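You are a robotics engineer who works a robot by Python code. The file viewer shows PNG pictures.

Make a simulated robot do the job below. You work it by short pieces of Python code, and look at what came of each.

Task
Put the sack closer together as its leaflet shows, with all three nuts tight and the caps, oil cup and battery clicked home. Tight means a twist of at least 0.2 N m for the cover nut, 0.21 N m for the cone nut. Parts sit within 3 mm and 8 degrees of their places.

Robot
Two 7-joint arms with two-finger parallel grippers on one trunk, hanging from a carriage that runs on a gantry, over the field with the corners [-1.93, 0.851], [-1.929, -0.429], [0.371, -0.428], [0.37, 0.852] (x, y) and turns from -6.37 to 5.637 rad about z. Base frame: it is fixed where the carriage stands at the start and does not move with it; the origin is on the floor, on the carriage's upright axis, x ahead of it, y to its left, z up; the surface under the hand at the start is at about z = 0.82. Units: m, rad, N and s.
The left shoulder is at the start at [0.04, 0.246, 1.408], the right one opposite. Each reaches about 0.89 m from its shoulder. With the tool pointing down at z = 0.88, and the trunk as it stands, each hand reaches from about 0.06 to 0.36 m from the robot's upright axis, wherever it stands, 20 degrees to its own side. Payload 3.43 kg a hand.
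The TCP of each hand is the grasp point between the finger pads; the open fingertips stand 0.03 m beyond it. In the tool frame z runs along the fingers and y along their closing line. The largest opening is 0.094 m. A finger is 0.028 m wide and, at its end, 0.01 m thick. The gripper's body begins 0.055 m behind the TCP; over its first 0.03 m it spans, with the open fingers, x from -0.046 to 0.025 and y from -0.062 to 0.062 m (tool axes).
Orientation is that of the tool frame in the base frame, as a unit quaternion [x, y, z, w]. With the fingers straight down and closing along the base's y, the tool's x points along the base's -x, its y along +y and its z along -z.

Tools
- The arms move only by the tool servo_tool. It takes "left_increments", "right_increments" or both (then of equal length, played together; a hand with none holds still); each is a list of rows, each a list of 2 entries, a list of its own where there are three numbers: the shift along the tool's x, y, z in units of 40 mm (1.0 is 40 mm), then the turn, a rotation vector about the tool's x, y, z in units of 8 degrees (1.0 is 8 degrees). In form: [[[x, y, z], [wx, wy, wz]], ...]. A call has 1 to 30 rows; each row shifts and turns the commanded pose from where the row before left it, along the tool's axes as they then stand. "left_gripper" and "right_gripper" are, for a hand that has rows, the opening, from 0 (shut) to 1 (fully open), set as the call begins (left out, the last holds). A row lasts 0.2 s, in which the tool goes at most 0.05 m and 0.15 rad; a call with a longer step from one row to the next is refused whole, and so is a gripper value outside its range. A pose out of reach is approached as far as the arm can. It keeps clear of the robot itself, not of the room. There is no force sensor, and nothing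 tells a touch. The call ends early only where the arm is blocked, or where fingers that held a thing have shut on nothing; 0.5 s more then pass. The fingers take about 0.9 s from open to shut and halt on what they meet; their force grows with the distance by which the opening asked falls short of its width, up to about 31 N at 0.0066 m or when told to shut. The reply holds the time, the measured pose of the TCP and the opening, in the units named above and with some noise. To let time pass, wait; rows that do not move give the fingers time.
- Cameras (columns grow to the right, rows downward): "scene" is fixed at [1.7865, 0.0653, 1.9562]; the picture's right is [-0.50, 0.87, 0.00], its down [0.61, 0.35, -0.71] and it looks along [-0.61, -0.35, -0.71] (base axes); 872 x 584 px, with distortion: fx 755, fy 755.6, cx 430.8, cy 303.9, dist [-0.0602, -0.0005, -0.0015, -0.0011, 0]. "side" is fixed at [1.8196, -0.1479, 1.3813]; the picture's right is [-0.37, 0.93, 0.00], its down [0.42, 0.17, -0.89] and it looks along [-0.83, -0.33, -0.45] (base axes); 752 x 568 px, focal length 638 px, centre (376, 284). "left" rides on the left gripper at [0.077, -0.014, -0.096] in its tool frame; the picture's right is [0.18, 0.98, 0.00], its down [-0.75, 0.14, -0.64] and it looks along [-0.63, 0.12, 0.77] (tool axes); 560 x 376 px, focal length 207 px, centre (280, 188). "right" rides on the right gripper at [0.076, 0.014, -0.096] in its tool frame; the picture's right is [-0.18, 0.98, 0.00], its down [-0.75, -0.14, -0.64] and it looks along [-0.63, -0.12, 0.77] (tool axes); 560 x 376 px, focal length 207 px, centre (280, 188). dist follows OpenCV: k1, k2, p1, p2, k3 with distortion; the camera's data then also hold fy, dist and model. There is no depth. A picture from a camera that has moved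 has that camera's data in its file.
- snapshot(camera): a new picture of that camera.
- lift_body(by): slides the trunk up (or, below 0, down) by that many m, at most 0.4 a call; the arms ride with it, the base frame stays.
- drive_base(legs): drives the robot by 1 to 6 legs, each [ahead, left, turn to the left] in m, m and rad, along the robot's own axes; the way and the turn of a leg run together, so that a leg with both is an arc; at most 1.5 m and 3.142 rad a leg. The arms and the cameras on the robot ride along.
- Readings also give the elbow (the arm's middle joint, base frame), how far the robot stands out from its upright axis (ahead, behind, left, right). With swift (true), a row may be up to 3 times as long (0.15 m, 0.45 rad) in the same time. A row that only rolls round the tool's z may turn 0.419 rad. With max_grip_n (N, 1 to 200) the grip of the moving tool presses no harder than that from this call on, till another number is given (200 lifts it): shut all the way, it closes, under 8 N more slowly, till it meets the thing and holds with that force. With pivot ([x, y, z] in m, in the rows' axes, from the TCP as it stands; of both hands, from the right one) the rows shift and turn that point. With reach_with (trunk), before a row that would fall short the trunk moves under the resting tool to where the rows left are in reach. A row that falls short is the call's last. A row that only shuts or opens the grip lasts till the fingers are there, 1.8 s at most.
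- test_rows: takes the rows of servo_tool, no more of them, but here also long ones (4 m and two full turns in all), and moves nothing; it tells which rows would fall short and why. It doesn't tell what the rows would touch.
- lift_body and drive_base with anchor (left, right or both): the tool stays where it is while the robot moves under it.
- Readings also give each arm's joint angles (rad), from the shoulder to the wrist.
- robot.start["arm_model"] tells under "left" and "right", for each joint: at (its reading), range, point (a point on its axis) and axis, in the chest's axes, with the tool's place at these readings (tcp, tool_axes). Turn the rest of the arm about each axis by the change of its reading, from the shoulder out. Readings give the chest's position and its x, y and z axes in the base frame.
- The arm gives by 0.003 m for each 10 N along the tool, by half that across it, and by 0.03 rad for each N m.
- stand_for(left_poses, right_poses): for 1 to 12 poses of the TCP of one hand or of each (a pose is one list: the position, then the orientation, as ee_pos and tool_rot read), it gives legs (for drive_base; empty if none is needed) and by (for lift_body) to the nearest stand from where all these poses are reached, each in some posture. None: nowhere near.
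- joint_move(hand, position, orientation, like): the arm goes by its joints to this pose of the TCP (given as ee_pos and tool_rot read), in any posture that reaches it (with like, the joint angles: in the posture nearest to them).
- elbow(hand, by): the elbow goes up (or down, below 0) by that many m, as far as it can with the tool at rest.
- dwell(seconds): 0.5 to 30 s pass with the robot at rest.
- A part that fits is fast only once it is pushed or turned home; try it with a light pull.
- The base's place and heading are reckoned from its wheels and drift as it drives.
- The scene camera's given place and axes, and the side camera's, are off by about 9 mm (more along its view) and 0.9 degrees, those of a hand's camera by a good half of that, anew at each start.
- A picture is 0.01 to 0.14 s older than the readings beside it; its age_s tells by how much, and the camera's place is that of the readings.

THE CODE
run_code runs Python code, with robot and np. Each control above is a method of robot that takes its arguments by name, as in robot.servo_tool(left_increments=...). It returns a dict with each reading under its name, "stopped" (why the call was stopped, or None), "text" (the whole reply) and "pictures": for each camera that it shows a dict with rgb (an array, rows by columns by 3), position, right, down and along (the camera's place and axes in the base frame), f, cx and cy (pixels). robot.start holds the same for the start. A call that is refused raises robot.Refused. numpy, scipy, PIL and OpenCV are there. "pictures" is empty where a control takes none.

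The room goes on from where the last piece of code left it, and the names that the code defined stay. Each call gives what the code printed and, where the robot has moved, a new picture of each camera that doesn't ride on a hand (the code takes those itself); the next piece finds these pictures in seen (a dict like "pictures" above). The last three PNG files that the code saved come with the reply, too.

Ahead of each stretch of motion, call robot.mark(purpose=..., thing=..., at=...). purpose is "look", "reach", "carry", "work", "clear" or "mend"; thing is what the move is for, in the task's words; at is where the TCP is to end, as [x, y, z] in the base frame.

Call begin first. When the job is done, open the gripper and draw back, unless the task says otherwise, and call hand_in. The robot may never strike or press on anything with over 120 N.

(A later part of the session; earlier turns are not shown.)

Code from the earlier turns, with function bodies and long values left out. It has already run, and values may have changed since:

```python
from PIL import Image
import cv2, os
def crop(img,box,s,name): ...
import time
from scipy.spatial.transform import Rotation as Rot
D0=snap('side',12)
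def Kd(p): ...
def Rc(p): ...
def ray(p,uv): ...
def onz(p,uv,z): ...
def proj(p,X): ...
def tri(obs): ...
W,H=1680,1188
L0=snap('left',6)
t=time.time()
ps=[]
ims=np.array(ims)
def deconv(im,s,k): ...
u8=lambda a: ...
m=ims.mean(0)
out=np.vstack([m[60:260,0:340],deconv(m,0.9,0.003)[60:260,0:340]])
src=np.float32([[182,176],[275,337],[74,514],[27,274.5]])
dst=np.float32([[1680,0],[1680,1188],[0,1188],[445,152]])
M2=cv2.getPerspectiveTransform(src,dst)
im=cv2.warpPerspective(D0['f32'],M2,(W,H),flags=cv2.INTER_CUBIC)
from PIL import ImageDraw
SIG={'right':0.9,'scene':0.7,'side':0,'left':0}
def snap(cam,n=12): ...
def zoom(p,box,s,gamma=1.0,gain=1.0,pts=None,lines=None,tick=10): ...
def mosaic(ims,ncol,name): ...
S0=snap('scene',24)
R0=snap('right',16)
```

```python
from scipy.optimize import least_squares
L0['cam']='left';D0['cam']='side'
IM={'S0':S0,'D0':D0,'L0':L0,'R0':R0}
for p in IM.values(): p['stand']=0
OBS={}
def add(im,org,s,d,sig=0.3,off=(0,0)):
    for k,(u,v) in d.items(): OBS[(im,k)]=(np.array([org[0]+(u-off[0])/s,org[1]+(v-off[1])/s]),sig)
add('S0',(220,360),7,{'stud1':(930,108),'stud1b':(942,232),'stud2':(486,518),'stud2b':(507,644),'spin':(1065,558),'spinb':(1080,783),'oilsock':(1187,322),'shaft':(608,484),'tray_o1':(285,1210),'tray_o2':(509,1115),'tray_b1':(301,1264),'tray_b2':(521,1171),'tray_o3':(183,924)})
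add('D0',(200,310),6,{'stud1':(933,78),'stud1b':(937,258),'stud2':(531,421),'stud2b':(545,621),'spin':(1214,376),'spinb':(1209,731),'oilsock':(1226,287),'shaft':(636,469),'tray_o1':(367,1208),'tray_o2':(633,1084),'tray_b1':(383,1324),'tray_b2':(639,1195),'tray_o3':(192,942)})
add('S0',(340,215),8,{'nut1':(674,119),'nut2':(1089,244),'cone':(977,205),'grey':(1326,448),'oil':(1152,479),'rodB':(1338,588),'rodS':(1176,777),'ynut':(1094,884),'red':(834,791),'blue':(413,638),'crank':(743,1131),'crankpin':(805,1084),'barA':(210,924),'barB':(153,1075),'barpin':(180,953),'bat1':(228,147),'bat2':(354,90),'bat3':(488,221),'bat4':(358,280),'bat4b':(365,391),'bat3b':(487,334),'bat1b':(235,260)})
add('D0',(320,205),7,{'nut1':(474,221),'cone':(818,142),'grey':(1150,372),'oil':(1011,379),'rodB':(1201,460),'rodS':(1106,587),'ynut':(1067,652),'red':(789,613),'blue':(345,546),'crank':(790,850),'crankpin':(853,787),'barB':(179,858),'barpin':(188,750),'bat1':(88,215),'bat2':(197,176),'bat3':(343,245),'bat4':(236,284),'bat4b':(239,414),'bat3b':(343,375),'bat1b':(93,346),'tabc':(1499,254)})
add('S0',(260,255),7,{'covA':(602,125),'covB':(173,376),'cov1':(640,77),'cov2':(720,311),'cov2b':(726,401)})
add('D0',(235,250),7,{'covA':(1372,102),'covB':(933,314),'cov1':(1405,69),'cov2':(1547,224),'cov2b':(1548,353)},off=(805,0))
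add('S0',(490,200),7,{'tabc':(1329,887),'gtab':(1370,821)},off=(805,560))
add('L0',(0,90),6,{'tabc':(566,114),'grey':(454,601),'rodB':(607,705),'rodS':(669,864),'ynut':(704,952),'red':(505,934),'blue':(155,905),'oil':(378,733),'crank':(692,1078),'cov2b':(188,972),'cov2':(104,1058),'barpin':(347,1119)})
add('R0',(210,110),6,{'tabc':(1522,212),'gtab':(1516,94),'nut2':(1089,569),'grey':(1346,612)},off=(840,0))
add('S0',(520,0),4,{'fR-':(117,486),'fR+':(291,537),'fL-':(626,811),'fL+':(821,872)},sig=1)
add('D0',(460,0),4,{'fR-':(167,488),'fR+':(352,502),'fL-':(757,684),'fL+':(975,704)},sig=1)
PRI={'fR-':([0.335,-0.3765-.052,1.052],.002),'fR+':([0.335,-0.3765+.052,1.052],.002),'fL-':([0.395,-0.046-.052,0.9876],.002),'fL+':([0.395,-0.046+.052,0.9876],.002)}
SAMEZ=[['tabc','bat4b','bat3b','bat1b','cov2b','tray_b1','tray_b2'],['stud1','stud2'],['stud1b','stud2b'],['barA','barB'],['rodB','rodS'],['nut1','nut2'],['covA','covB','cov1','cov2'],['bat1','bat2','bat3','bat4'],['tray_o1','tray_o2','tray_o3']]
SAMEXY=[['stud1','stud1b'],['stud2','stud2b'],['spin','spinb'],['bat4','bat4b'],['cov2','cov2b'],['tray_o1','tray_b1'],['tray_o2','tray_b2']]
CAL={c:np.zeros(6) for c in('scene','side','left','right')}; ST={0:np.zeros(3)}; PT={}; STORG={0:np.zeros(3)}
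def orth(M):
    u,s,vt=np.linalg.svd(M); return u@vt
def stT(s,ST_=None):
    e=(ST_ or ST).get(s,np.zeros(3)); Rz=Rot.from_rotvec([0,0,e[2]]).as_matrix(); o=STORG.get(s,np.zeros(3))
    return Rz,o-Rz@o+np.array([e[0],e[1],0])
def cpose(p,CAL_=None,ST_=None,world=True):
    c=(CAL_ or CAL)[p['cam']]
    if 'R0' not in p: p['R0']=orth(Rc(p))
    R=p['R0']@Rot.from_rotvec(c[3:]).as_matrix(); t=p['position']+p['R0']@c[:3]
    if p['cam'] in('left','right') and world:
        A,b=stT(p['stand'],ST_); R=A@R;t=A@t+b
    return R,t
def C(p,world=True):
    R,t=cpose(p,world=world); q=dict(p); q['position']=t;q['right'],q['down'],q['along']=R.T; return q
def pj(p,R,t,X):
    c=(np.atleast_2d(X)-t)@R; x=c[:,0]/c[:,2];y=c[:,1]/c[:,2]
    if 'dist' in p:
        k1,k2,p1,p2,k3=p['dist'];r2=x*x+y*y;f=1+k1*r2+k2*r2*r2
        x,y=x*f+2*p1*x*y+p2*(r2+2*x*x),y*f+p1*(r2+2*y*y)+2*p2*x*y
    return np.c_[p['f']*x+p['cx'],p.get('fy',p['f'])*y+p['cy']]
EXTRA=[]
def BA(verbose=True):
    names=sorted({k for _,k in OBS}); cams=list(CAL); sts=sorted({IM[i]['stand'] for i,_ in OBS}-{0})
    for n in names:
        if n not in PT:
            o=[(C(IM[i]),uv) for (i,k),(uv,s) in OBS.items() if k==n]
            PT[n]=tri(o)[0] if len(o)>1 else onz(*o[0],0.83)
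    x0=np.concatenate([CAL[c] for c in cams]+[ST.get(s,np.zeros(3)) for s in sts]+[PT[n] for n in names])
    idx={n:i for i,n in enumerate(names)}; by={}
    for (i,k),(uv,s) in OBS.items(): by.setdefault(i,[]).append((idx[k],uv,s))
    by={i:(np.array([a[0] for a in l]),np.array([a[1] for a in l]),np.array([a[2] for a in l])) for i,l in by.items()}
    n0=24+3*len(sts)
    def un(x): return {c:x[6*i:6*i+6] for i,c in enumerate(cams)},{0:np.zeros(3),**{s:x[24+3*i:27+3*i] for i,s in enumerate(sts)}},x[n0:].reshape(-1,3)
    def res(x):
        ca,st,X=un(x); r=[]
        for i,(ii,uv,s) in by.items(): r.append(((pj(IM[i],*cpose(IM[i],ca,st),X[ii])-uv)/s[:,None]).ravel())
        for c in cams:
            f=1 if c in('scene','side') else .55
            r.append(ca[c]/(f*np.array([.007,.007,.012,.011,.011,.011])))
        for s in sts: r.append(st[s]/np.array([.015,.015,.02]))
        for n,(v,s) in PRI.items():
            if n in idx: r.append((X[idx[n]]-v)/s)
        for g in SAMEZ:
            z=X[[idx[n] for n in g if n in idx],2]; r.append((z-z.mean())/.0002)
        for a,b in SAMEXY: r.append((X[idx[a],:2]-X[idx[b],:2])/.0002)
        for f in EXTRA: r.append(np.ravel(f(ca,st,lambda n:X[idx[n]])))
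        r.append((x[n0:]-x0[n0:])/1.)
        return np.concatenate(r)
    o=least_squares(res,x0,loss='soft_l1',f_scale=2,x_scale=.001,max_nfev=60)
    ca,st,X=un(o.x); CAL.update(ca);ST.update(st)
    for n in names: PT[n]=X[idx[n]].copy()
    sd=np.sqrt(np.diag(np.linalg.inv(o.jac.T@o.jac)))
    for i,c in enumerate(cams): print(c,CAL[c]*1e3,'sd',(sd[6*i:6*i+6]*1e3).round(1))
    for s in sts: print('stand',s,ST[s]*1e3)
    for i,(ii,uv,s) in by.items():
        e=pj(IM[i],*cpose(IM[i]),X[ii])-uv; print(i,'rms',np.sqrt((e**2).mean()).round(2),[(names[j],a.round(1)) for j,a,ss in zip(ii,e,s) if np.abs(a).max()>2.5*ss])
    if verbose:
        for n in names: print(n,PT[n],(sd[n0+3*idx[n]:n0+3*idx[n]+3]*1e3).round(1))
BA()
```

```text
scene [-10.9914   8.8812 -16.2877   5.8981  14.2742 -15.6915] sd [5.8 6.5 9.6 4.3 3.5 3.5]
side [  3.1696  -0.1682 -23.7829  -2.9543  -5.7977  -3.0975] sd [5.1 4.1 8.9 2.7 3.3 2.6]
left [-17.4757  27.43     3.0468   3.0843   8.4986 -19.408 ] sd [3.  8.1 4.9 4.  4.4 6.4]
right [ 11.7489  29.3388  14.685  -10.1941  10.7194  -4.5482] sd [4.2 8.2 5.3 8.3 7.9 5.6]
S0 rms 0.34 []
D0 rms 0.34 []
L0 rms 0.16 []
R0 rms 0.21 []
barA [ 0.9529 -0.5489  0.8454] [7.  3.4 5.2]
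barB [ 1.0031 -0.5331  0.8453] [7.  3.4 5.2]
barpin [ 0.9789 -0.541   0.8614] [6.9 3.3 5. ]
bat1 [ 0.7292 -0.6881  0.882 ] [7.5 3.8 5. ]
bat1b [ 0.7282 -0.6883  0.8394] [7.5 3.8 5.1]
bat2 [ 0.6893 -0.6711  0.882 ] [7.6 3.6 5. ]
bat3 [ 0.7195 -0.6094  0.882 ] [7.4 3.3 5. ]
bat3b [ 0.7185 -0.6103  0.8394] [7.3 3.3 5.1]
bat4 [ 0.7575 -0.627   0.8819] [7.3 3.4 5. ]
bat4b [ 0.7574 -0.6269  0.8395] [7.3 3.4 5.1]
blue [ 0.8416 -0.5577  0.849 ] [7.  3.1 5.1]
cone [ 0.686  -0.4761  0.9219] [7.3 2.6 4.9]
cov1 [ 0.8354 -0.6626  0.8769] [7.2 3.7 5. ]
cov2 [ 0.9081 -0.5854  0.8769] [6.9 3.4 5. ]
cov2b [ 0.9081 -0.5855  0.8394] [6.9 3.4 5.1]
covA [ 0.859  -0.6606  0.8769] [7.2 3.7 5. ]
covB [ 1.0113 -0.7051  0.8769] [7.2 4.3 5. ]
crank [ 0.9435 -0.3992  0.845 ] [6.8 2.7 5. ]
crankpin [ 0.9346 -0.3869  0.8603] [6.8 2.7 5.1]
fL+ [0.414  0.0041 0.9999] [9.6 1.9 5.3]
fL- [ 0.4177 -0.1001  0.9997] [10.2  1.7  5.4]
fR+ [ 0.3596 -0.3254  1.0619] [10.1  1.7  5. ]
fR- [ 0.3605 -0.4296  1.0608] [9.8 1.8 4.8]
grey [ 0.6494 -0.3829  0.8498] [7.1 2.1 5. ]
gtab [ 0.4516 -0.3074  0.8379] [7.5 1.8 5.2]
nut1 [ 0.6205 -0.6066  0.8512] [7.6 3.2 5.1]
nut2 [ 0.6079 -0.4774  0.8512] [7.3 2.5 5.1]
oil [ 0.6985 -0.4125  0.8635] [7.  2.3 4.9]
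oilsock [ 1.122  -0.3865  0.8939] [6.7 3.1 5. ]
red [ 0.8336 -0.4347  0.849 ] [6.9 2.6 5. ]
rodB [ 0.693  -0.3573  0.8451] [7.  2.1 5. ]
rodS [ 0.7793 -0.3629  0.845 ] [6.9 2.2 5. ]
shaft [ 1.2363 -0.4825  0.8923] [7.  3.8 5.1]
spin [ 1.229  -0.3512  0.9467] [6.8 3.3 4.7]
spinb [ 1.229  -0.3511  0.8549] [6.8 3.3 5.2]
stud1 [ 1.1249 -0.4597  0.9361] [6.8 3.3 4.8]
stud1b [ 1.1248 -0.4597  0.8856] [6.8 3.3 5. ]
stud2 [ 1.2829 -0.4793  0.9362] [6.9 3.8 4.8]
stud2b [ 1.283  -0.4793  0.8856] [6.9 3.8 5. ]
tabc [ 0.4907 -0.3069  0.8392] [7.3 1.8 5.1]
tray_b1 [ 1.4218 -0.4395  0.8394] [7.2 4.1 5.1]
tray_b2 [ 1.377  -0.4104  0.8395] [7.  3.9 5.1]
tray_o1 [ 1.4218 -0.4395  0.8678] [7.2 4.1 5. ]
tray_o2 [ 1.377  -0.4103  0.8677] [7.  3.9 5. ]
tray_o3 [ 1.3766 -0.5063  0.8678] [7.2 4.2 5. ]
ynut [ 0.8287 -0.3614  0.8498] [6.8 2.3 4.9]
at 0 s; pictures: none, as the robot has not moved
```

```python
import scipy.optimize as so
def least_squares(res,x0,loss=None,f_scale=None,x_scale=None,max_nfev=None):
    return so.least_squares(res,x0,method='lm',x_scale='jac')
PT.clear()
for c in CAL: CAL[c]=np.zeros(6)
BA()
```

```text
scene [-4.4141  0.1442 -0.9718  6.2852 16.5068 -5.8385] sd [4.7 5.2 6.9 3.3 2.7 2.6]
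side [-1.1128  1.3093 -1.6321 -3.405   1.8356  1.2985] sd [4.  2.8 6.  2.1 2.6 2. ]
left [-3.8753 -0.2455 -9.6181 11.9541  0.8583 -0.1296] sd [1.9 2.7 3.  3.3 3.6 3.9]
right [ 4.098  -2.0604  1.4491  3.4697  6.1204 -3.4734] sd [2.5 2.8 2.7 5.  4.8 4.8]
S0 rms 0.18 []
D0 rms 0.16 []
L0 rms 0.17 []
R0 rms 0.13 []
barA [ 0.9188 -0.5594  0.8243] [3.4 2.7 2.4]
barB [ 0.9696 -0.5437  0.8243] [3.5 2.6 2.4]
barpin [ 0.9449 -0.5515  0.8407] [3.2 2.5 2. ]
bat1 [ 0.69   -0.6987  0.8617] [3.3 2.8 2. ]
bat1b [ 0.6898 -0.6986  0.8189] [3.2 2.8 2. ]
bat2 [ 0.6498 -0.681   0.8617] [3.2 2.7 2. ]
bat3 [ 0.6812 -0.6184  0.8617] [3.1 2.5 2. ]
bat3b [ 0.6809 -0.6191  0.8189] [3.  2.5 2. ]
bat4 [ 0.7199 -0.6365  0.8616] [3.  2.5 2. ]
bat4b [ 0.7198 -0.6365  0.819 ] [3.  2.5 2. ]
blue [ 0.8064 -0.5668  0.8286] [2.9 2.3 2. ]
cone [ 0.6495 -0.4821  0.9026] [3.3 2.  2.2]
cov1 [ 0.7982 -0.6737  0.8566] [3.2 2.7 1.9]
cov2 [ 0.8731 -0.5957  0.8566] [3.1 2.5 1.9]
cov2b [ 0.873  -0.5958  0.8189] [3.1 2.5 2. ]
covA [ 0.8222 -0.6719  0.8566] [3.2 2.8 1.9]
covB [ 0.9762 -0.7188  0.8566] [3.5 3.1 1.9]
crank [ 0.9118 -0.4066  0.8249] [3.  2.1 2. ]
crankpin [ 0.903  -0.3939  0.8405] [3.2 2.1 2.3]
fL+ [0.3947 0.0063 0.9883] [1.9 1.5 1.5]
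fL- [ 0.3951 -0.0983  0.9877] [1.9 1.4 1.5]
fR+ [ 0.3351 -0.3241  1.0517] [1.9 1.5 1.5]
fR- [ 0.3353 -0.4286  1.0514] [1.9 1.6 1.6]
grey [ 0.6157 -0.3866  0.8308] [2.4 1.6 1.9]
gtab [ 0.4167 -0.3086  0.8185] [2.4 1.4 2.1]
nut1 [ 0.5843 -0.6132  0.8326] [3.  2.4 2. ]
nut2 [ 0.573  -0.4818  0.8326] [2.6 1.9 2. ]
oil [ 0.6649 -0.4173  0.8447] [2.5 1.7 1.9]
oilsock [ 1.0924 -0.3953  0.8742] [3.6 2.4 2.2]
red [ 0.8005 -0.4413  0.8294] [2.7 2.  1.9]
rodB [ 0.6604 -0.3611  0.8261] [2.4 1.6 1.9]
rodS [ 0.7473 -0.3677  0.826 ] [2.6 1.7 1.9]
shaft [ 1.2068 -0.4944  0.8719] [3.9 2.9 2.3]
spin [ 1.2009 -0.3606  0.9276] [3.7 2.5 2. ]
spinb [ 1.2009 -0.3605  0.8342] [3.7 2.5 2.3]
stud1 [ 1.0939 -0.47    0.9166] [3.5 2.5 1.9]
stud1b [ 1.0939 -0.47    0.8653] [3.5 2.5 2. ]
stud2 [ 1.2542 -0.4915  0.9167] [3.9 2.9 1.9]
stud2b [ 1.2543 -0.4915  0.8652] [3.9 2.9 2. ]
tabc [ 0.4564 -0.3083  0.8189] [2.4 1.4 2. ]
tray_b1 [ 1.3962 -0.4521  0.8189] [4.3 3.1 2. ]
tray_b2 [ 1.3509 -0.4221  0.8189] [4.1 2.9 2. ]
tray_o1 [ 1.3962 -0.4521  0.8475] [4.3 3.1 1.9]
tray_o2 [ 1.3509 -0.422   0.8474] [4.1 2.9 1.9]
tray_o3 [ 1.3494 -0.5198  0.8474] [4.2 3.2 1.9]
ynut [ 0.797  -0.3667  0.8306] [2.7 1.8 1.9]
at 0 s; pictures: none, as the robot has not moved
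```

```python
for i in range(4):
    r=robot.dwell(seconds=0.5); p=robot.snapshot(camera='right')['pictures']['right']
    print(r['clock'],r['right_ee_pos'],r['right_tool_rot'],p['position'],p['along'],p['right'],r['right_joint angles'],r['chest position'],r['right_grip_width'])
AM=robot.start['arm_model']['right']
def fk(q,AM=AM):
    T=np.eye(4);pts=[]
    for i in range(7):
        a=np.array(AM['axis'][i]);a/=np.linalg.norm(a);p=np.array(AM['point'][i]);R=Rot.from_rotvec(a*(q[i]-AM['at'][i])).as_matrix()
        pts.append(T[:3,:3]@p+T[:3,3]);M=np.eye(4);M[:3,:3]=R;M[:3,3]=p-R@p;T=T@M
    return T[:3,:3]@AM['tcp']+T[:3,3],T[:3,:3]@orth(np.array(AM['tool_axes']).T),np.array(pts)
def RZ(d): return Rot.from_euler('z',d,degrees=True).as_matrix()
def DOWN(yaw): return RZ(yaw)@np.diag([1,-1,-1.])
lo,hi=np.array(AM['range']).T
def ik(X,R,base,zc,q0,w=1e-3):
    B=RZ(base[2]);o=np.array([base[0],base[1],zc]);Xl=B.T@(np.array(X)-o);Rl=B.T@R
    def f(q):
        p,Rq,_=fk(q);return np.r_[p-Xl,.2*Rot.from_matrix(Rq@Rl.T).as_rotvec(),w*(q-q0)]
    s=so.least_squares(f,np.clip(q0,lo+.02,hi-.02),bounds=(lo+.01,hi-.01));p,Rq,pts=fk(s.x)
    return s.x,np.linalg.norm(s.fun[:6]),pts@B.T+o
q0=np.array([1.,.8,0,1.,0,-1.5,0])
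for base in([.37,-.41,62],):
  for nm,X,yaw,zc in [('bar',(.944,-.55,.85),197,1.4),('bar',(1.12,-.44,.895),236,1.4),('shaft',(1.207,-.494,.895),236,1.4),('shaft',(1.207,-.494,.895),236,1.33),('stud2',(1.254,-.4915,.935),180,1.3),('nut2',(.573,-.482,.85),180,1.4),('nut2',(.573,-.482,.85),180,1.55),('batt',(.685,-.658,.87),240,1.4),('rod',(.70,-.364,.85),180,1.4)]:
    q,e,pts=ik(X,DOWN(yaw),base,zc,q0);print(nm,zc,q.round(2),round(e,4),pts[3])
print(robot.test_rows(right_increments=[[[0,0,1],[0,0,0]]]))
```

```text
0.5 [0.33, -0.3765, 1.0809] [0.0, 1.0, -0.001, 0.0] [ 0.2532 -0.3617  1.1788] [ 0.6312 -0.1182 -0.7666] [ 0.1836  0.983  -0.0003] [1.271, 1.389, -1.456, 2.225, -1.459, -0.152, 2.396] [0.0003, -0.0004, 1.4083] 0.0941
1.0 [0.33, -0.3765, 1.0809] [0.0, 1.0, -0.001, 0.0] [ 0.2532 -0.3617  1.1788] [ 0.6312 -0.1182 -0.7666] [ 0.1836  0.983  -0.0005] [1.271, 1.389, -1.456, 2.225, -1.459, -0.152, 2.396] [0.0003, -0.0004, 1.4083] 0.0941
1.5 [0.33, -0.3765, 1.0809] [0.0, 1.0, -0.001, 0.0] [ 0.2532 -0.3617  1.1788] [ 0.6312 -0.1182 -0.7666] [ 0.1836  0.983  -0.0005] [1.271, 1.389, -1.456, 2.225, -1.459, -0.152, 2.396] [0.0003, -0.0004, 1.4083] 0.0941
2.0 [0.33, -0.3765, 1.0809] [0.0, 1.0, -0.001, 0.0] [ 0.2532 -0.3617  1.1788] [ 0.6312 -0.1182 -0.7666] [ 0.1836  0.983  -0.0005] [1.271, 1.389, -1.456, 2.225, -1.459, -0.152, 2.396] [0.0003, -0.0004, 1.4083] 0.0941
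bar 1.4 [-0.04 -0.14  1.27  1.75 -0.05 -1.6  -0.43] 0.0 [ 0.5878 -0.4862  1.0603]
bar 1.4 [ 0.22  0.33  1.02  1.22 -0.39 -1.62 -0.56] 0.0 [ 0.7646 -0.48    1.0991]
shaft 1.4 [ 0.35  0.74  0.91  0.58 -0.56 -1.34 -0.44] 0.0 [ 0.8702 -0.5194  1.1874]
shaft 1.33 [ 0.36  0.63  1.05  0.92 -0.44 -1.64 -0.61] 0.0 [ 0.8504 -0.5012  1.0934]
stud2 1.3 [ 0.55  0.76  0.83  0.78  0.13 -1.68 -0.11] 0.0 [ 0.8922 -0.4877  1.1157]
nut2 1.4 [-1.14  0.26 -0.3   2.24  0.35 -1.06  1.14] 0.0 [ 0.5413 -0.781   1.2357]
nut2 1.55 [-0.89 -0.25  0.1   1.69  0.11 -0.78  0.75] 0.0 [ 0.4252 -0.661   1.318 ]
batt 1.4 [ 0.46 -0.37  2.56  2.13 -0.74 -1.54 -1.69] 0.0 [ 0.5694 -0.3339  1.1001]
rod 1.4 [-0.66 -0.1  -0.01  2.12  0.61 -1.43  0.43] 0.0 [ 0.4914 -0.6365  1.1151]
{'stopped': None, 'text': 'every row is in reach', 'every row is in reach': '', 'pictures': {}}
at 2 s; pictures: scene, side
```

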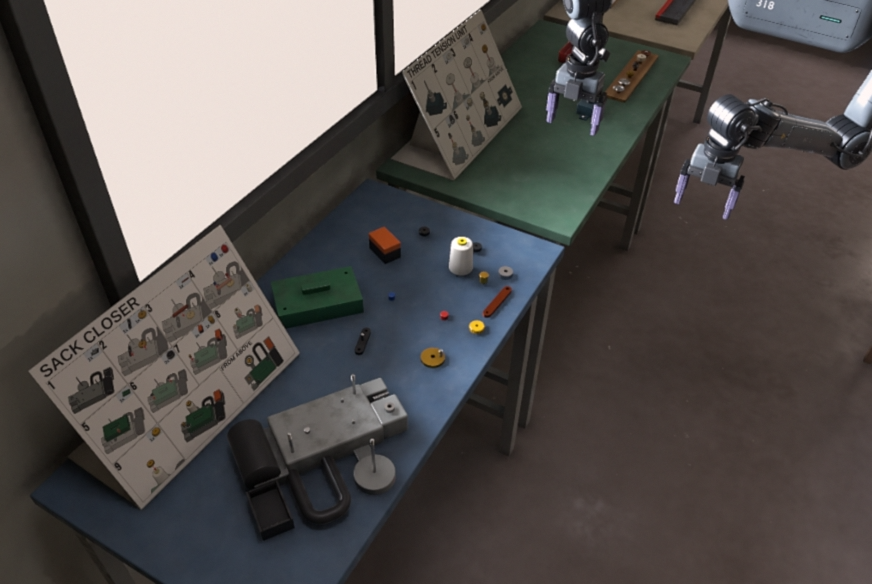

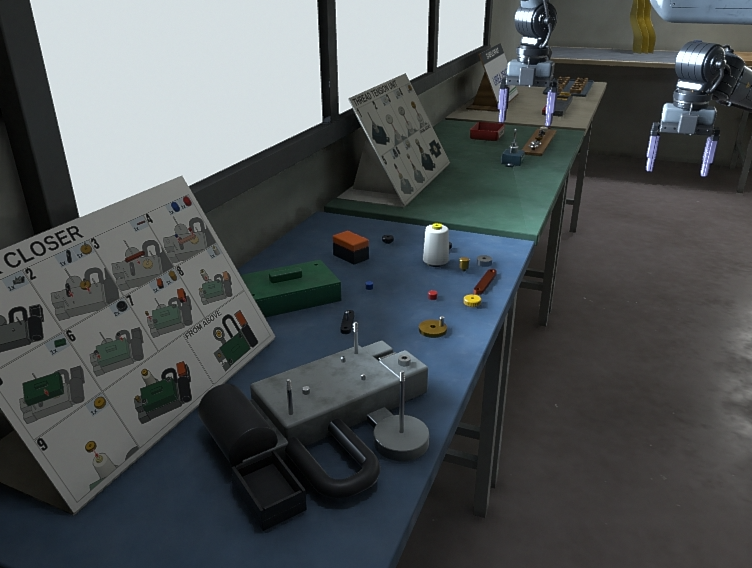

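```python
def arc(cur,tgt):
    d=RZ(np.degrees(cur[2]))[:2,:2].T@(np.array(tgt[:2])-np.array(cur[:2])); th=tgt[2]-cur[2]
    V=np.eye(2) if abs(th)<1e-4 else np.array([[np.sin(th),-(1-np.cos(th))],[1-np.cos(th),np.sin(th)]])/th
    return [float(a) for a in np.linalg.solve(V,d)]+[float(th)]
leg=arc([0,0,0],[0.368,-0.41,np.radians(62)]);print(leg)
robot.mark(purpose='reach',thing='black needle bar',at=[0.855,-0.295,1.08])
r=robot.drive_base(legs=[leg]);print(r['text'])
STAND=1; STORG[1]=np.array([0.37,-0.41,0])
def shot(name,n=12):
    p=snap('right',n);p['stand']=STAND;p['rd']={k:v for k,v in r.items() if k not in('pictures','text')};IM[name]=p;return p
p=shot('R1');zoom(p,(0,0,560,376),2.5,tick=20).save('a.png');print(p['position'],p['along'])
```

```text
[0.10953861502524267, -0.5682965219670403, 1.0821041362364843]
clock: 6.2
left_ee_pos: [0.5907, -0.0838, 1.0173]
left_tool_rot: [-0.518, 0.855, 0.0, -0.001]
left_grip_width: 0.0942
left_joint angles: [0.239, -0.11, -0.771, 1.742, 0.216, -1.998, 0.576]
left_elbow: [0.2699, -0.1957, 1.0878]
right_ee_pos: [0.8565, -0.2902, 1.0821]
right_tool_rot: [-0.517, 0.856, 0.0, 0.0]
right_grip_width: 0.0941
right_joint angles: [1.271, 1.389, -1.456, 2.225, -1.461, -0.154, 2.396]
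right_elbow: [0.9371, -0.5616, 1.3858]
trunk travel left (down, up): [-0.561, 0.22]
robot x, y, heading: [0.3706, -0.4074, 1.088]
stands out: [0.443, 0.094, 0.309, 0.646]
chest position: [0.3689, -0.4076, 1.4078]
chest axes: [[0.4639, 0.8859, 0.0], [-0.8859, 0.4639, -0.0001], [-0.0001, 0.0, 1.0]]
cut short: leg 1
[ 0.808  -0.3509  1.1776] [ 0.3981  0.5036 -0.7668]
at 6 s; pictures: scene, side, a.png
```

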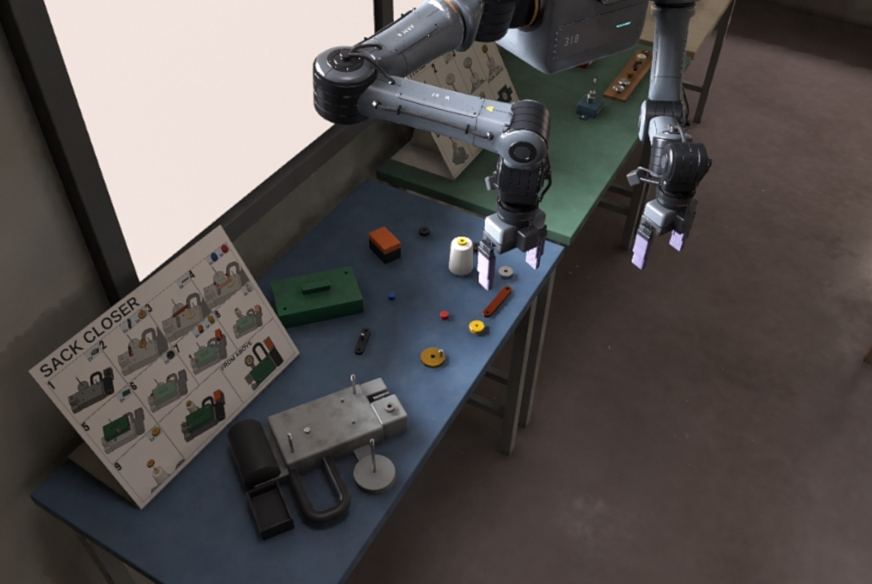

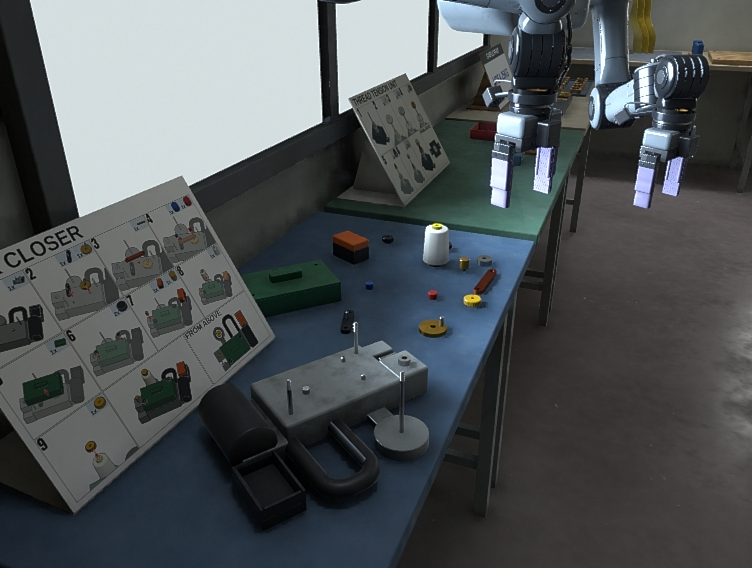

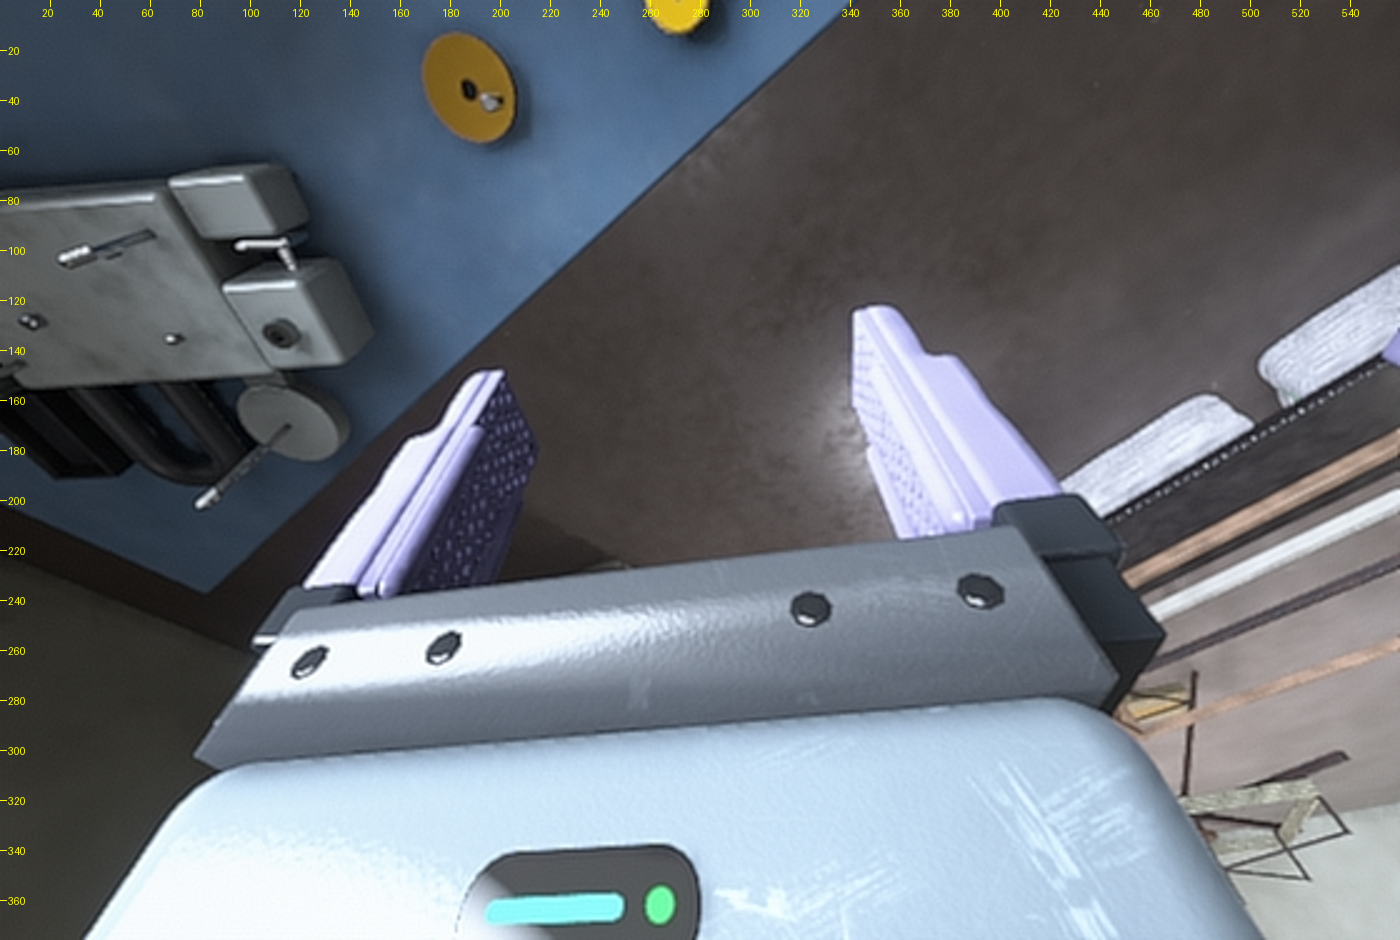

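```python
from scipy.spatial.transform import Slerp
def tc_est():
    ts=[];Rs=[]
    for k,p in IM.items():
        if p['cam']=='right' and 'rd' in p:
            Rt=Rot.from_quat(p['rd']['right_tool_rot']).as_matrix();ts.append(Rt.T@(p['position']-p['rd']['right_ee_pos']));Rs.append(Rt.T@orth(Rc(p)))
    m=Rot.from_matrix(Rs).mean()
    return np.mean(ts,0),m.as_matrix(),np.array(ts),(Rot.from_matrix(Rs)*m.inv()).as_rotvec()
R0['rd']={k:v for k,v in robot.start.items() if k not in('pictures','text')}
TCt,TCR,_,_=tc_est()
def tool(p=None):
    if p is None: p=robot.snapshot(camera='right')['pictures']['right']
    R=orth(Rc(p))@TCR.T; return p['position']-R@TCt,R
def yawof(R): return np.degrees(np.arctan2(R[1,0],R[0,0]))%360
CMD=list(tool())
def mkrows(wps,v=0.04,w=0.13,start=None):
    # wps: list of (pos,R); corners are rounded, speed eases in and out
    p0,Rr=start or CMD; Ps=[np.array(p0)]+[np.array(a,float) for a,_ in wps]; Rs=Rot.from_matrix([Rr]+[b for _,b in wps])
    L=[max(np.linalg.norm(Ps[i+1]-Ps[i])/v,(Rs[i].inv()*Rs[i+1]).magnitude()/w,1e-6) for i in range(len(wps))]
    s=np.r_[0,np.cumsum(L)];T=s[-1]
    n=1 if T<.5 else int(np.ceil(T+1))
    wt=np.ones(n)
    if n>1: wt[0]=wt[-1]=.5
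    ss=np.minimum(np.cumsum(wt)/wt.sum()*T,T); sl=Slerp(s,Rs); Ps=np.array(Ps)
    rows=[];pp,RR=Ps[0],Rr
    for a in ss:
        h=min(.7,a,T-a); aa=a+np.linspace(-h,h,9)
        q=np.array([np.interp(aa,s,Ps[:,k]).mean() for k in range(3)]);Rq=sl(a).as_matrix()
        rows.append([(RR.T@(q-pp)/.04).tolist(),(Rot.from_matrix(RR.T@Rq).as_rotvec()/np.radians(8)).tolist()]);pp,RR=q,Rq
    return rows
def status():
    t,R=tool();e=Rot.from_matrix(R@CMD[1].T).as_rotvec()
    print('t',r['clock'],'tcp',t,'yaw %.2f'%yawof(R),'err mm',((t-CMD[0])*1e3).round(2),'mrad',(e*1e3).round(1),'grip',r['right_grip_width'],'q',r['right_joint angles'],'elb',r['right_elbow'],'chest z',r['chest position'][2],'STOP' if r['stopped'] else '',r['stopped'] or '')
    known=set(robot.start.keys())
    for k in r:
        if k not in known: print('   ',k,r[k])
def go(wps,grip=None,v=0.04,w=0.13,quiet=False,**kw):
    global r
    rows=mkrows(wps,v,w); assert len(rows)<=30,len(rows)
    t=robot.test_rows(right_increments=rows)['text']
    if not t.startswith('every row'): raise RuntimeError(t)
    if grip is not None: kw['right_gripper']=float(np.clip(grip/0.094,0,1))
    r=robot.servo_tool(right_increments=rows,**kw)
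    CMD[0],CMD[1]=np.array(wps[-1][0],float),wps[-1][1]
    if not quiet or r['stopped']: status()
robot.mark(purpose='reach',thing='black needle bar',at=[0.944,-0.552,0.85])
go([((0.905,-0.44,0.99),DOWN(215))],grip=0.04)
p=shot('R2');zoom(p,(0,0,560,376),2.5,tick=20).save('a.png');print(tc_est()[2:])
```

```text
t 7.8 tcp [ 0.9052 -0.4393  0.9904] yaw 215.03 err mm [0.17 0.66 0.37] mrad [ 1.7 -3.3  0.6] grip 0.0399 q [1.005, 1.766, -1.672, 2.149, -0.944, -0.25, 2.34] elb [0.8888, -0.6703, 1.4249] chest z 1.4078  
    right joints allow a turn about the tool's z of [0.698, -5.236]
(array([[ 0.0768,  0.0145, -0.0979],
       [ 0.0763,  0.0147, -0.0955],
       [ 0.0763,  0.0159, -0.0959]]), array([[-0.0012, -0.0003, -0.0012],
       [ 0.0017,  0.0002, -0.0028],
       [-0.0004,  0.0001,  0.0041]]))
at 8 s; pictures: scene, side, a.png
```

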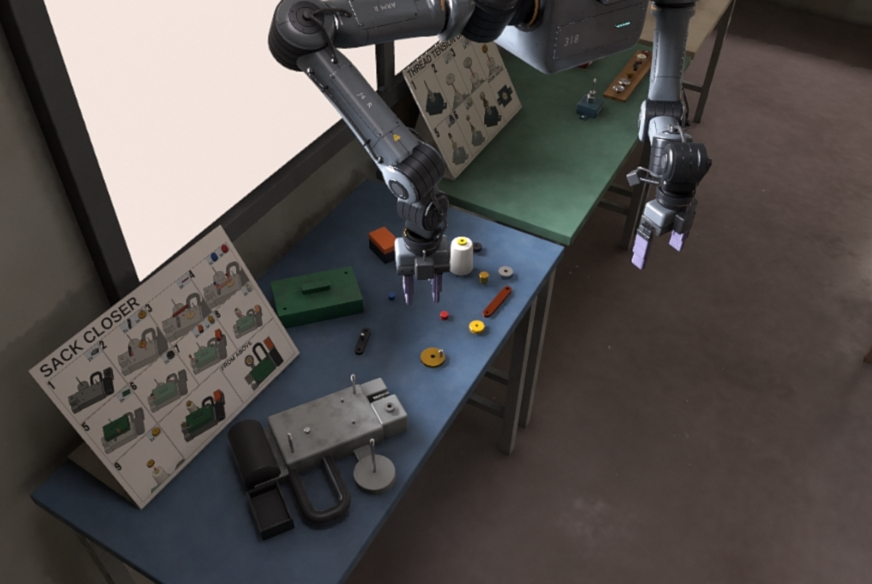

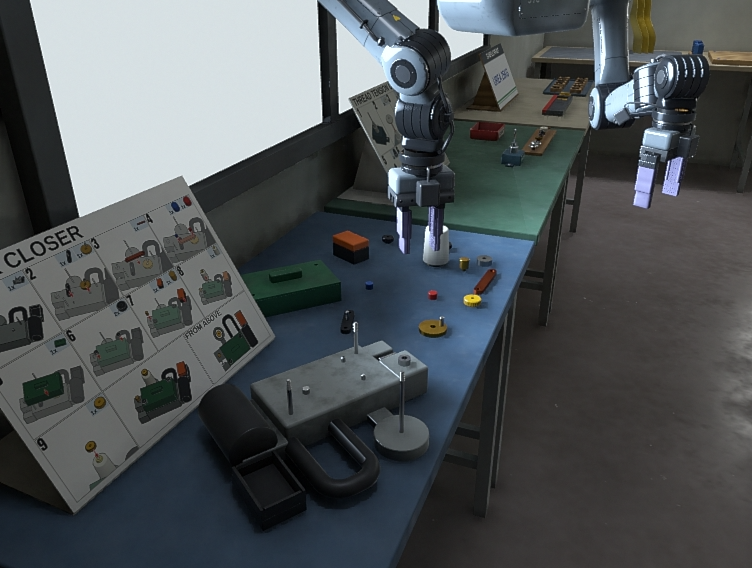

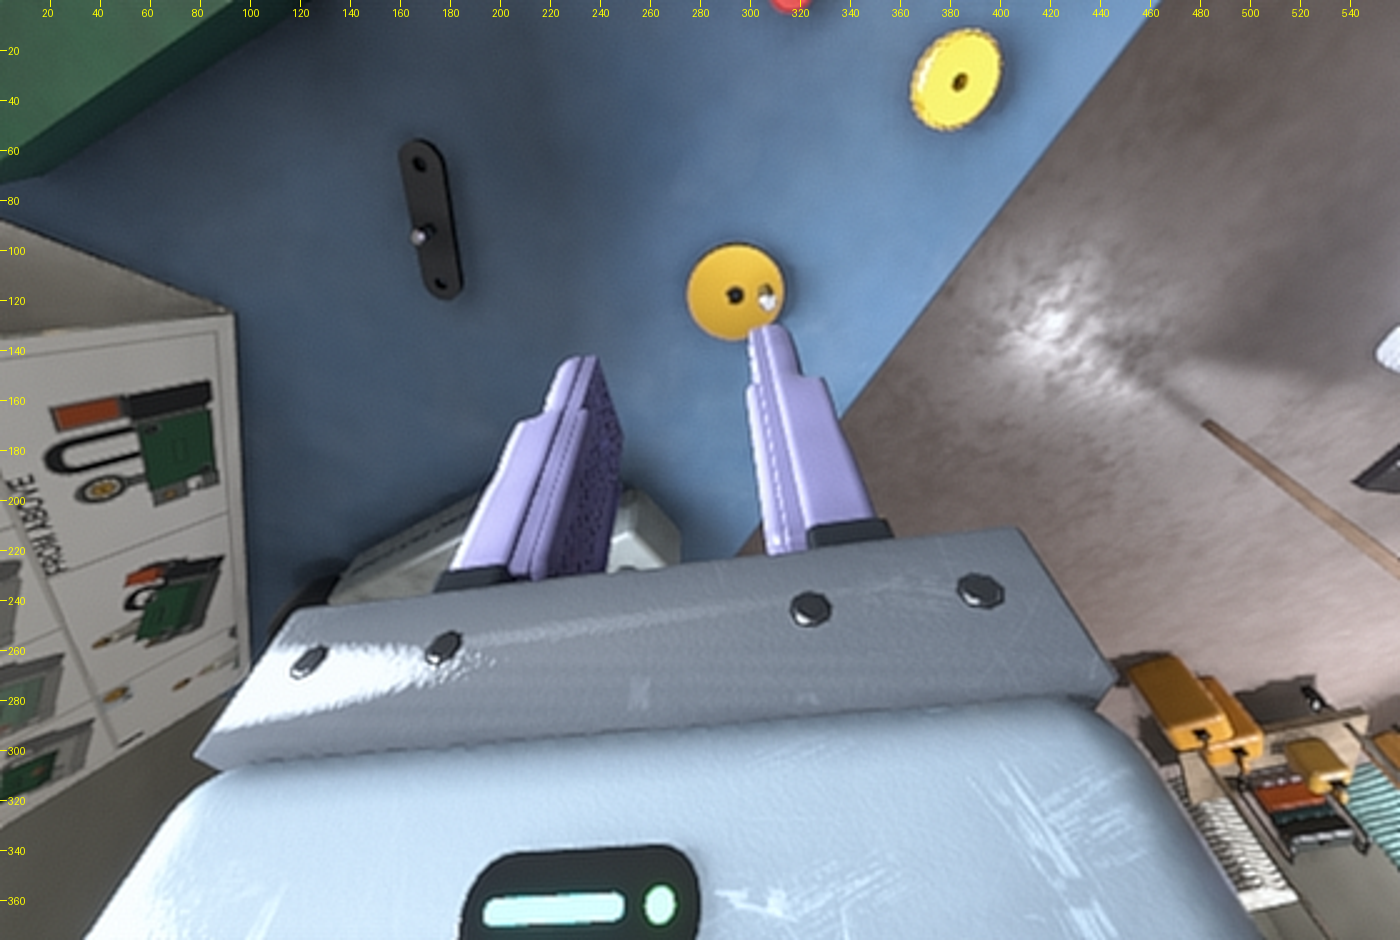

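```python
go([((0.944,-0.551,0.885),DOWN(197.2))])
p=shot('R3');zoom(p,(0,0,560,376),2.5,tick=20).save('a.png')
TL=[]
def tiles(items,name='b.png',h=14,s=10,ncol=5,gamma=0.7,mark=False):
    global TL
    TL=dict(items=[],h=h,s=s,ncol=ncol);ims=[]
    for it in items:
        i,k=it[:2];p=IM[i];uv=np.array(it[2],float) if len(it)>2 else pj(p,*cpose(p),PT[k])[0]
        x0,y0=np.round(uv-h).astype(int);im=zoom(p,(x0,y0,x0+2*h,y0+2*h),s,gamma,tick=1000,pts=[uv] if mark else None)
        d=ImageDraw.Draw(im);d.text((3,3),i+' '+k,fill=(255,255,0));d.rectangle((0,0,im.width-1,im.height-1),outline=(0,0,0));ims.append(im);TL['items'].append((i,k,x0,y0))
    mosaic(ims,ncol,name)
def pick(lst,sig=0.3,store=True):
    w=2*TL['h']*TL['s'];out={}
    for a in lst:
        u,v=a[:2];i,k,x0,y0=TL['items'][int(v//w)*TL['ncol']+int(u//w)]
        uv=np.array([x0+(u%w)/TL['s'],y0+(v%w)/TL['s']]);out[(i,k)]=uv
        if store: OBS[(i,k)]=(uv,a[2] if len(a)>2 else sig)
    return out
tiles([('R1',k) for k in('crank','crankpin','stud1','stud1b','oilsock','spin','spinb','shaft')]+[('R2',k) for k in('crank','crankpin','ynut','barA','barB','barpin')]+[('R3',k) for k in('barA','barB','barpin','crank','crankpin')],mark=True)
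```

```text
t 9.3 tcp [ 0.9423 -0.5511  0.8854] yaw 197.10 err mm [-1.74 -0.05  0.36] mrad [ 0.8 -2.1 -1.7] grip 0.0399 q [0.824, 1.707, -1.965, 1.812, -0.433, -0.127, 2.361] elb [0.8967, -0.6591, 1.4113] chest z 1.4078  
    right joints allow a turn about the tool's z of [0.698, -5.411]
at 9 s; pictures: scene, side, a.png, b.png
```

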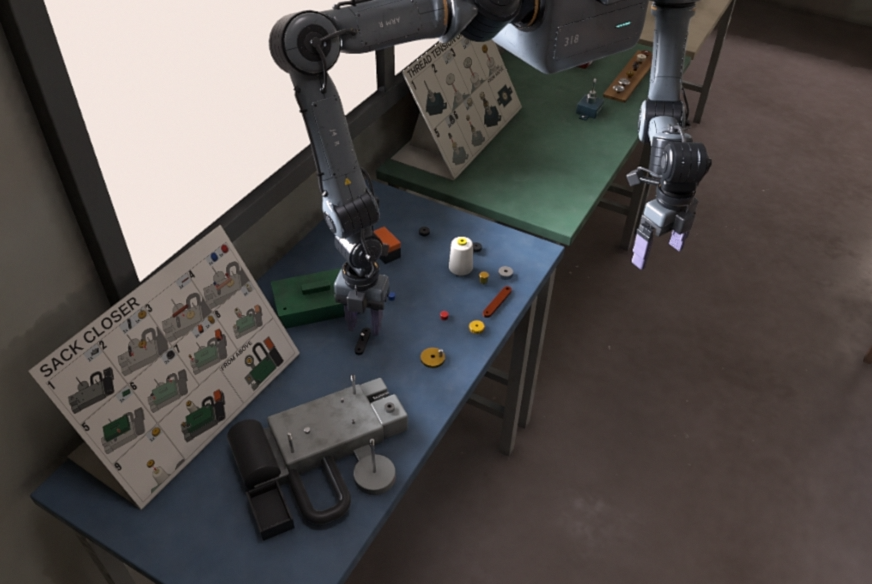

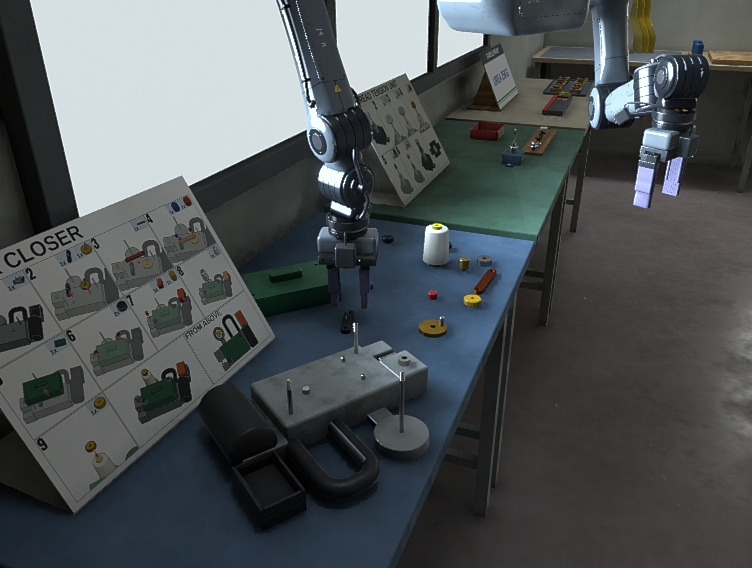

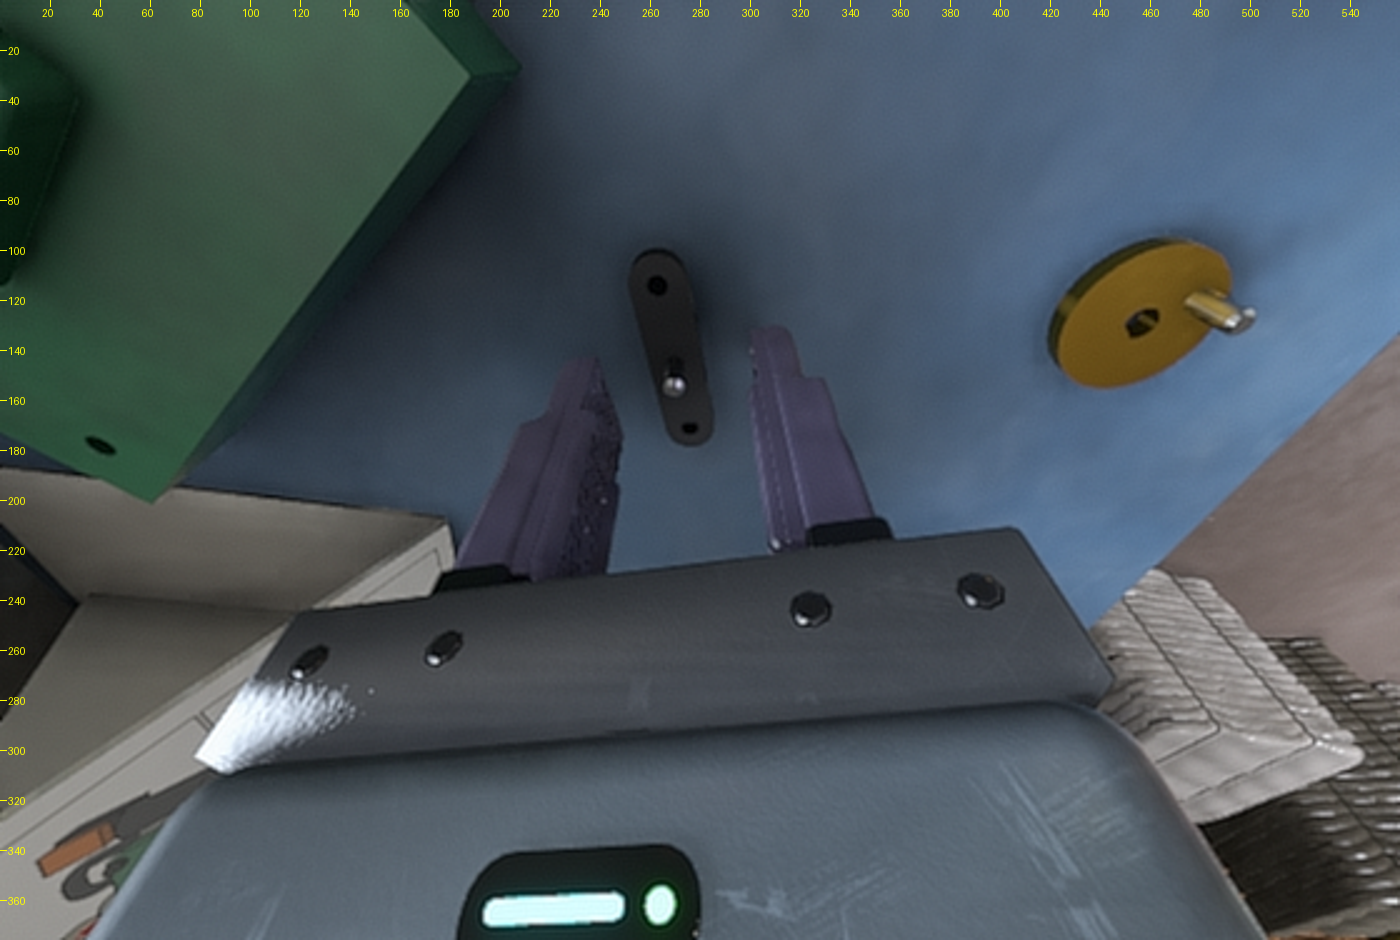

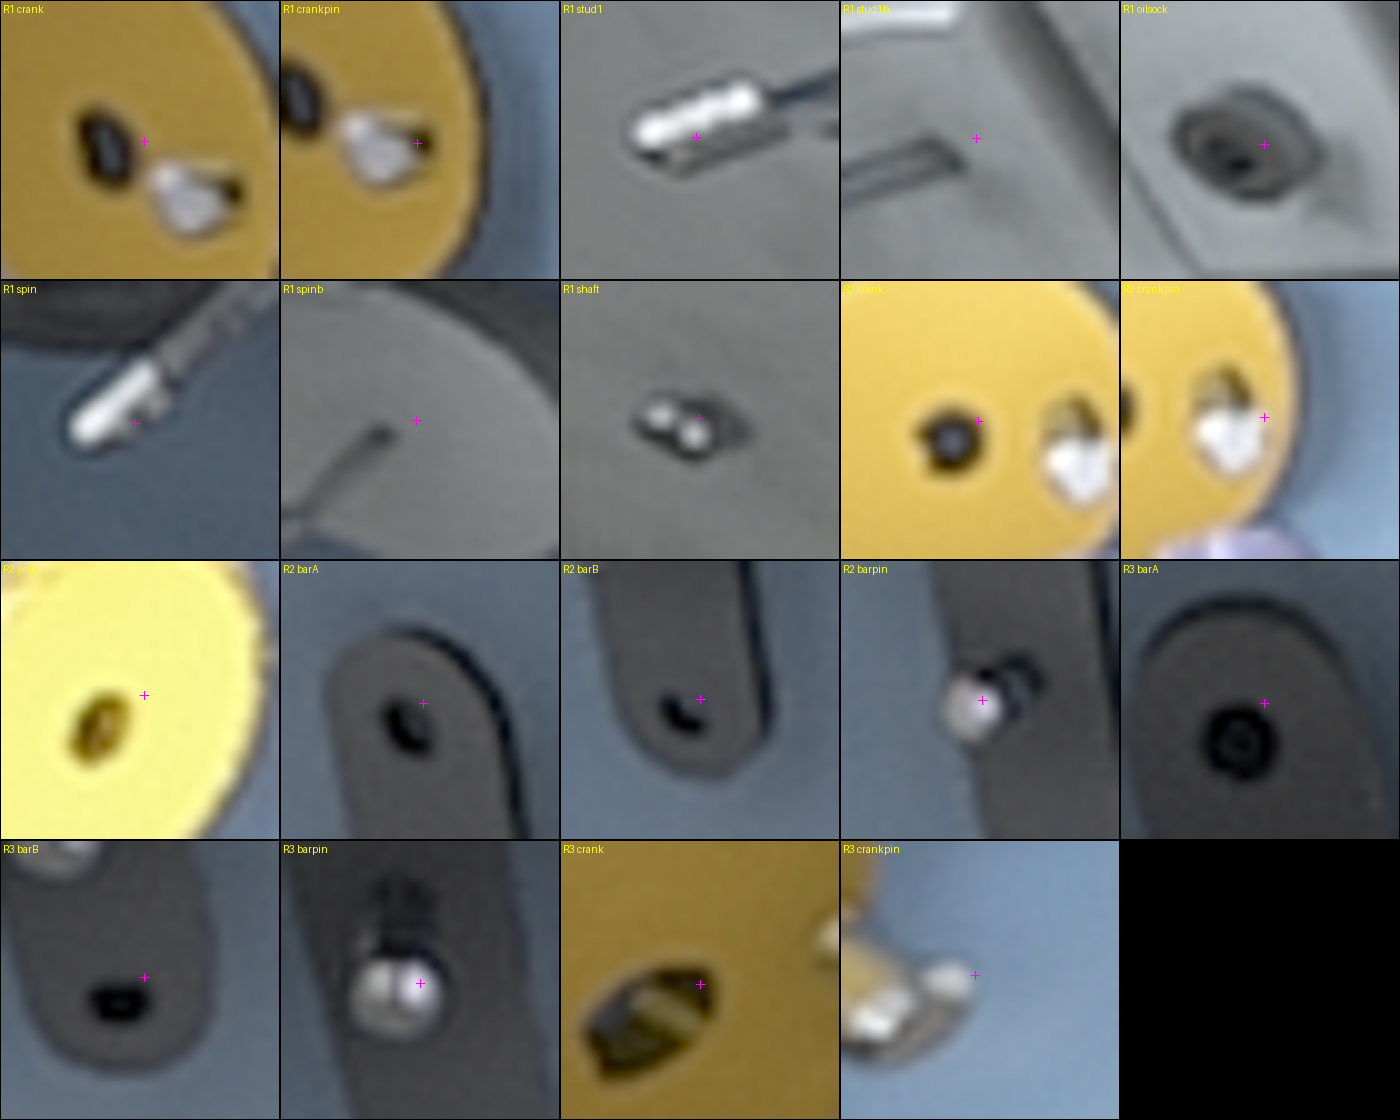

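```python
pick([(106,149),(380,158,.5),(660,148,.7),(945,155,.6),(1226,152,.4),(90,433,.7),(382,435,.6),(675,430,.7),(951,441),(1233,443,.5),(99,729),(409,726),(685,714),(972,708,.5),(1239,743),(119,1002),(395,1000,.5),(650,1023,.4),(915,1020,1)])
tiles([('R3','cov2'),('R3','cov2b'),('R3','covB'),('R3','cov3',(61,201)),('R3','leafc',(179,207)),('R2','leafc',(93,125)),('S0','leafc',(299,353)),('D0','leafc',(275,337)),('R1','tabd',(82,237)),('R1','peg2',(69,135))],h=14,s=10)
mosaic([zoom(IM['R1'],(170,135,230,195),11,.7),zoom(IM['R1'],(325,110,385,170),11,.7),zoom(IM['R2'],(205,130,265,190),11,.7),zoom(IM['R2'],(280,120,340,180),11,.7)],2,'a.png')
```

```text
at 9 s; pictures: b.png, a.png
```

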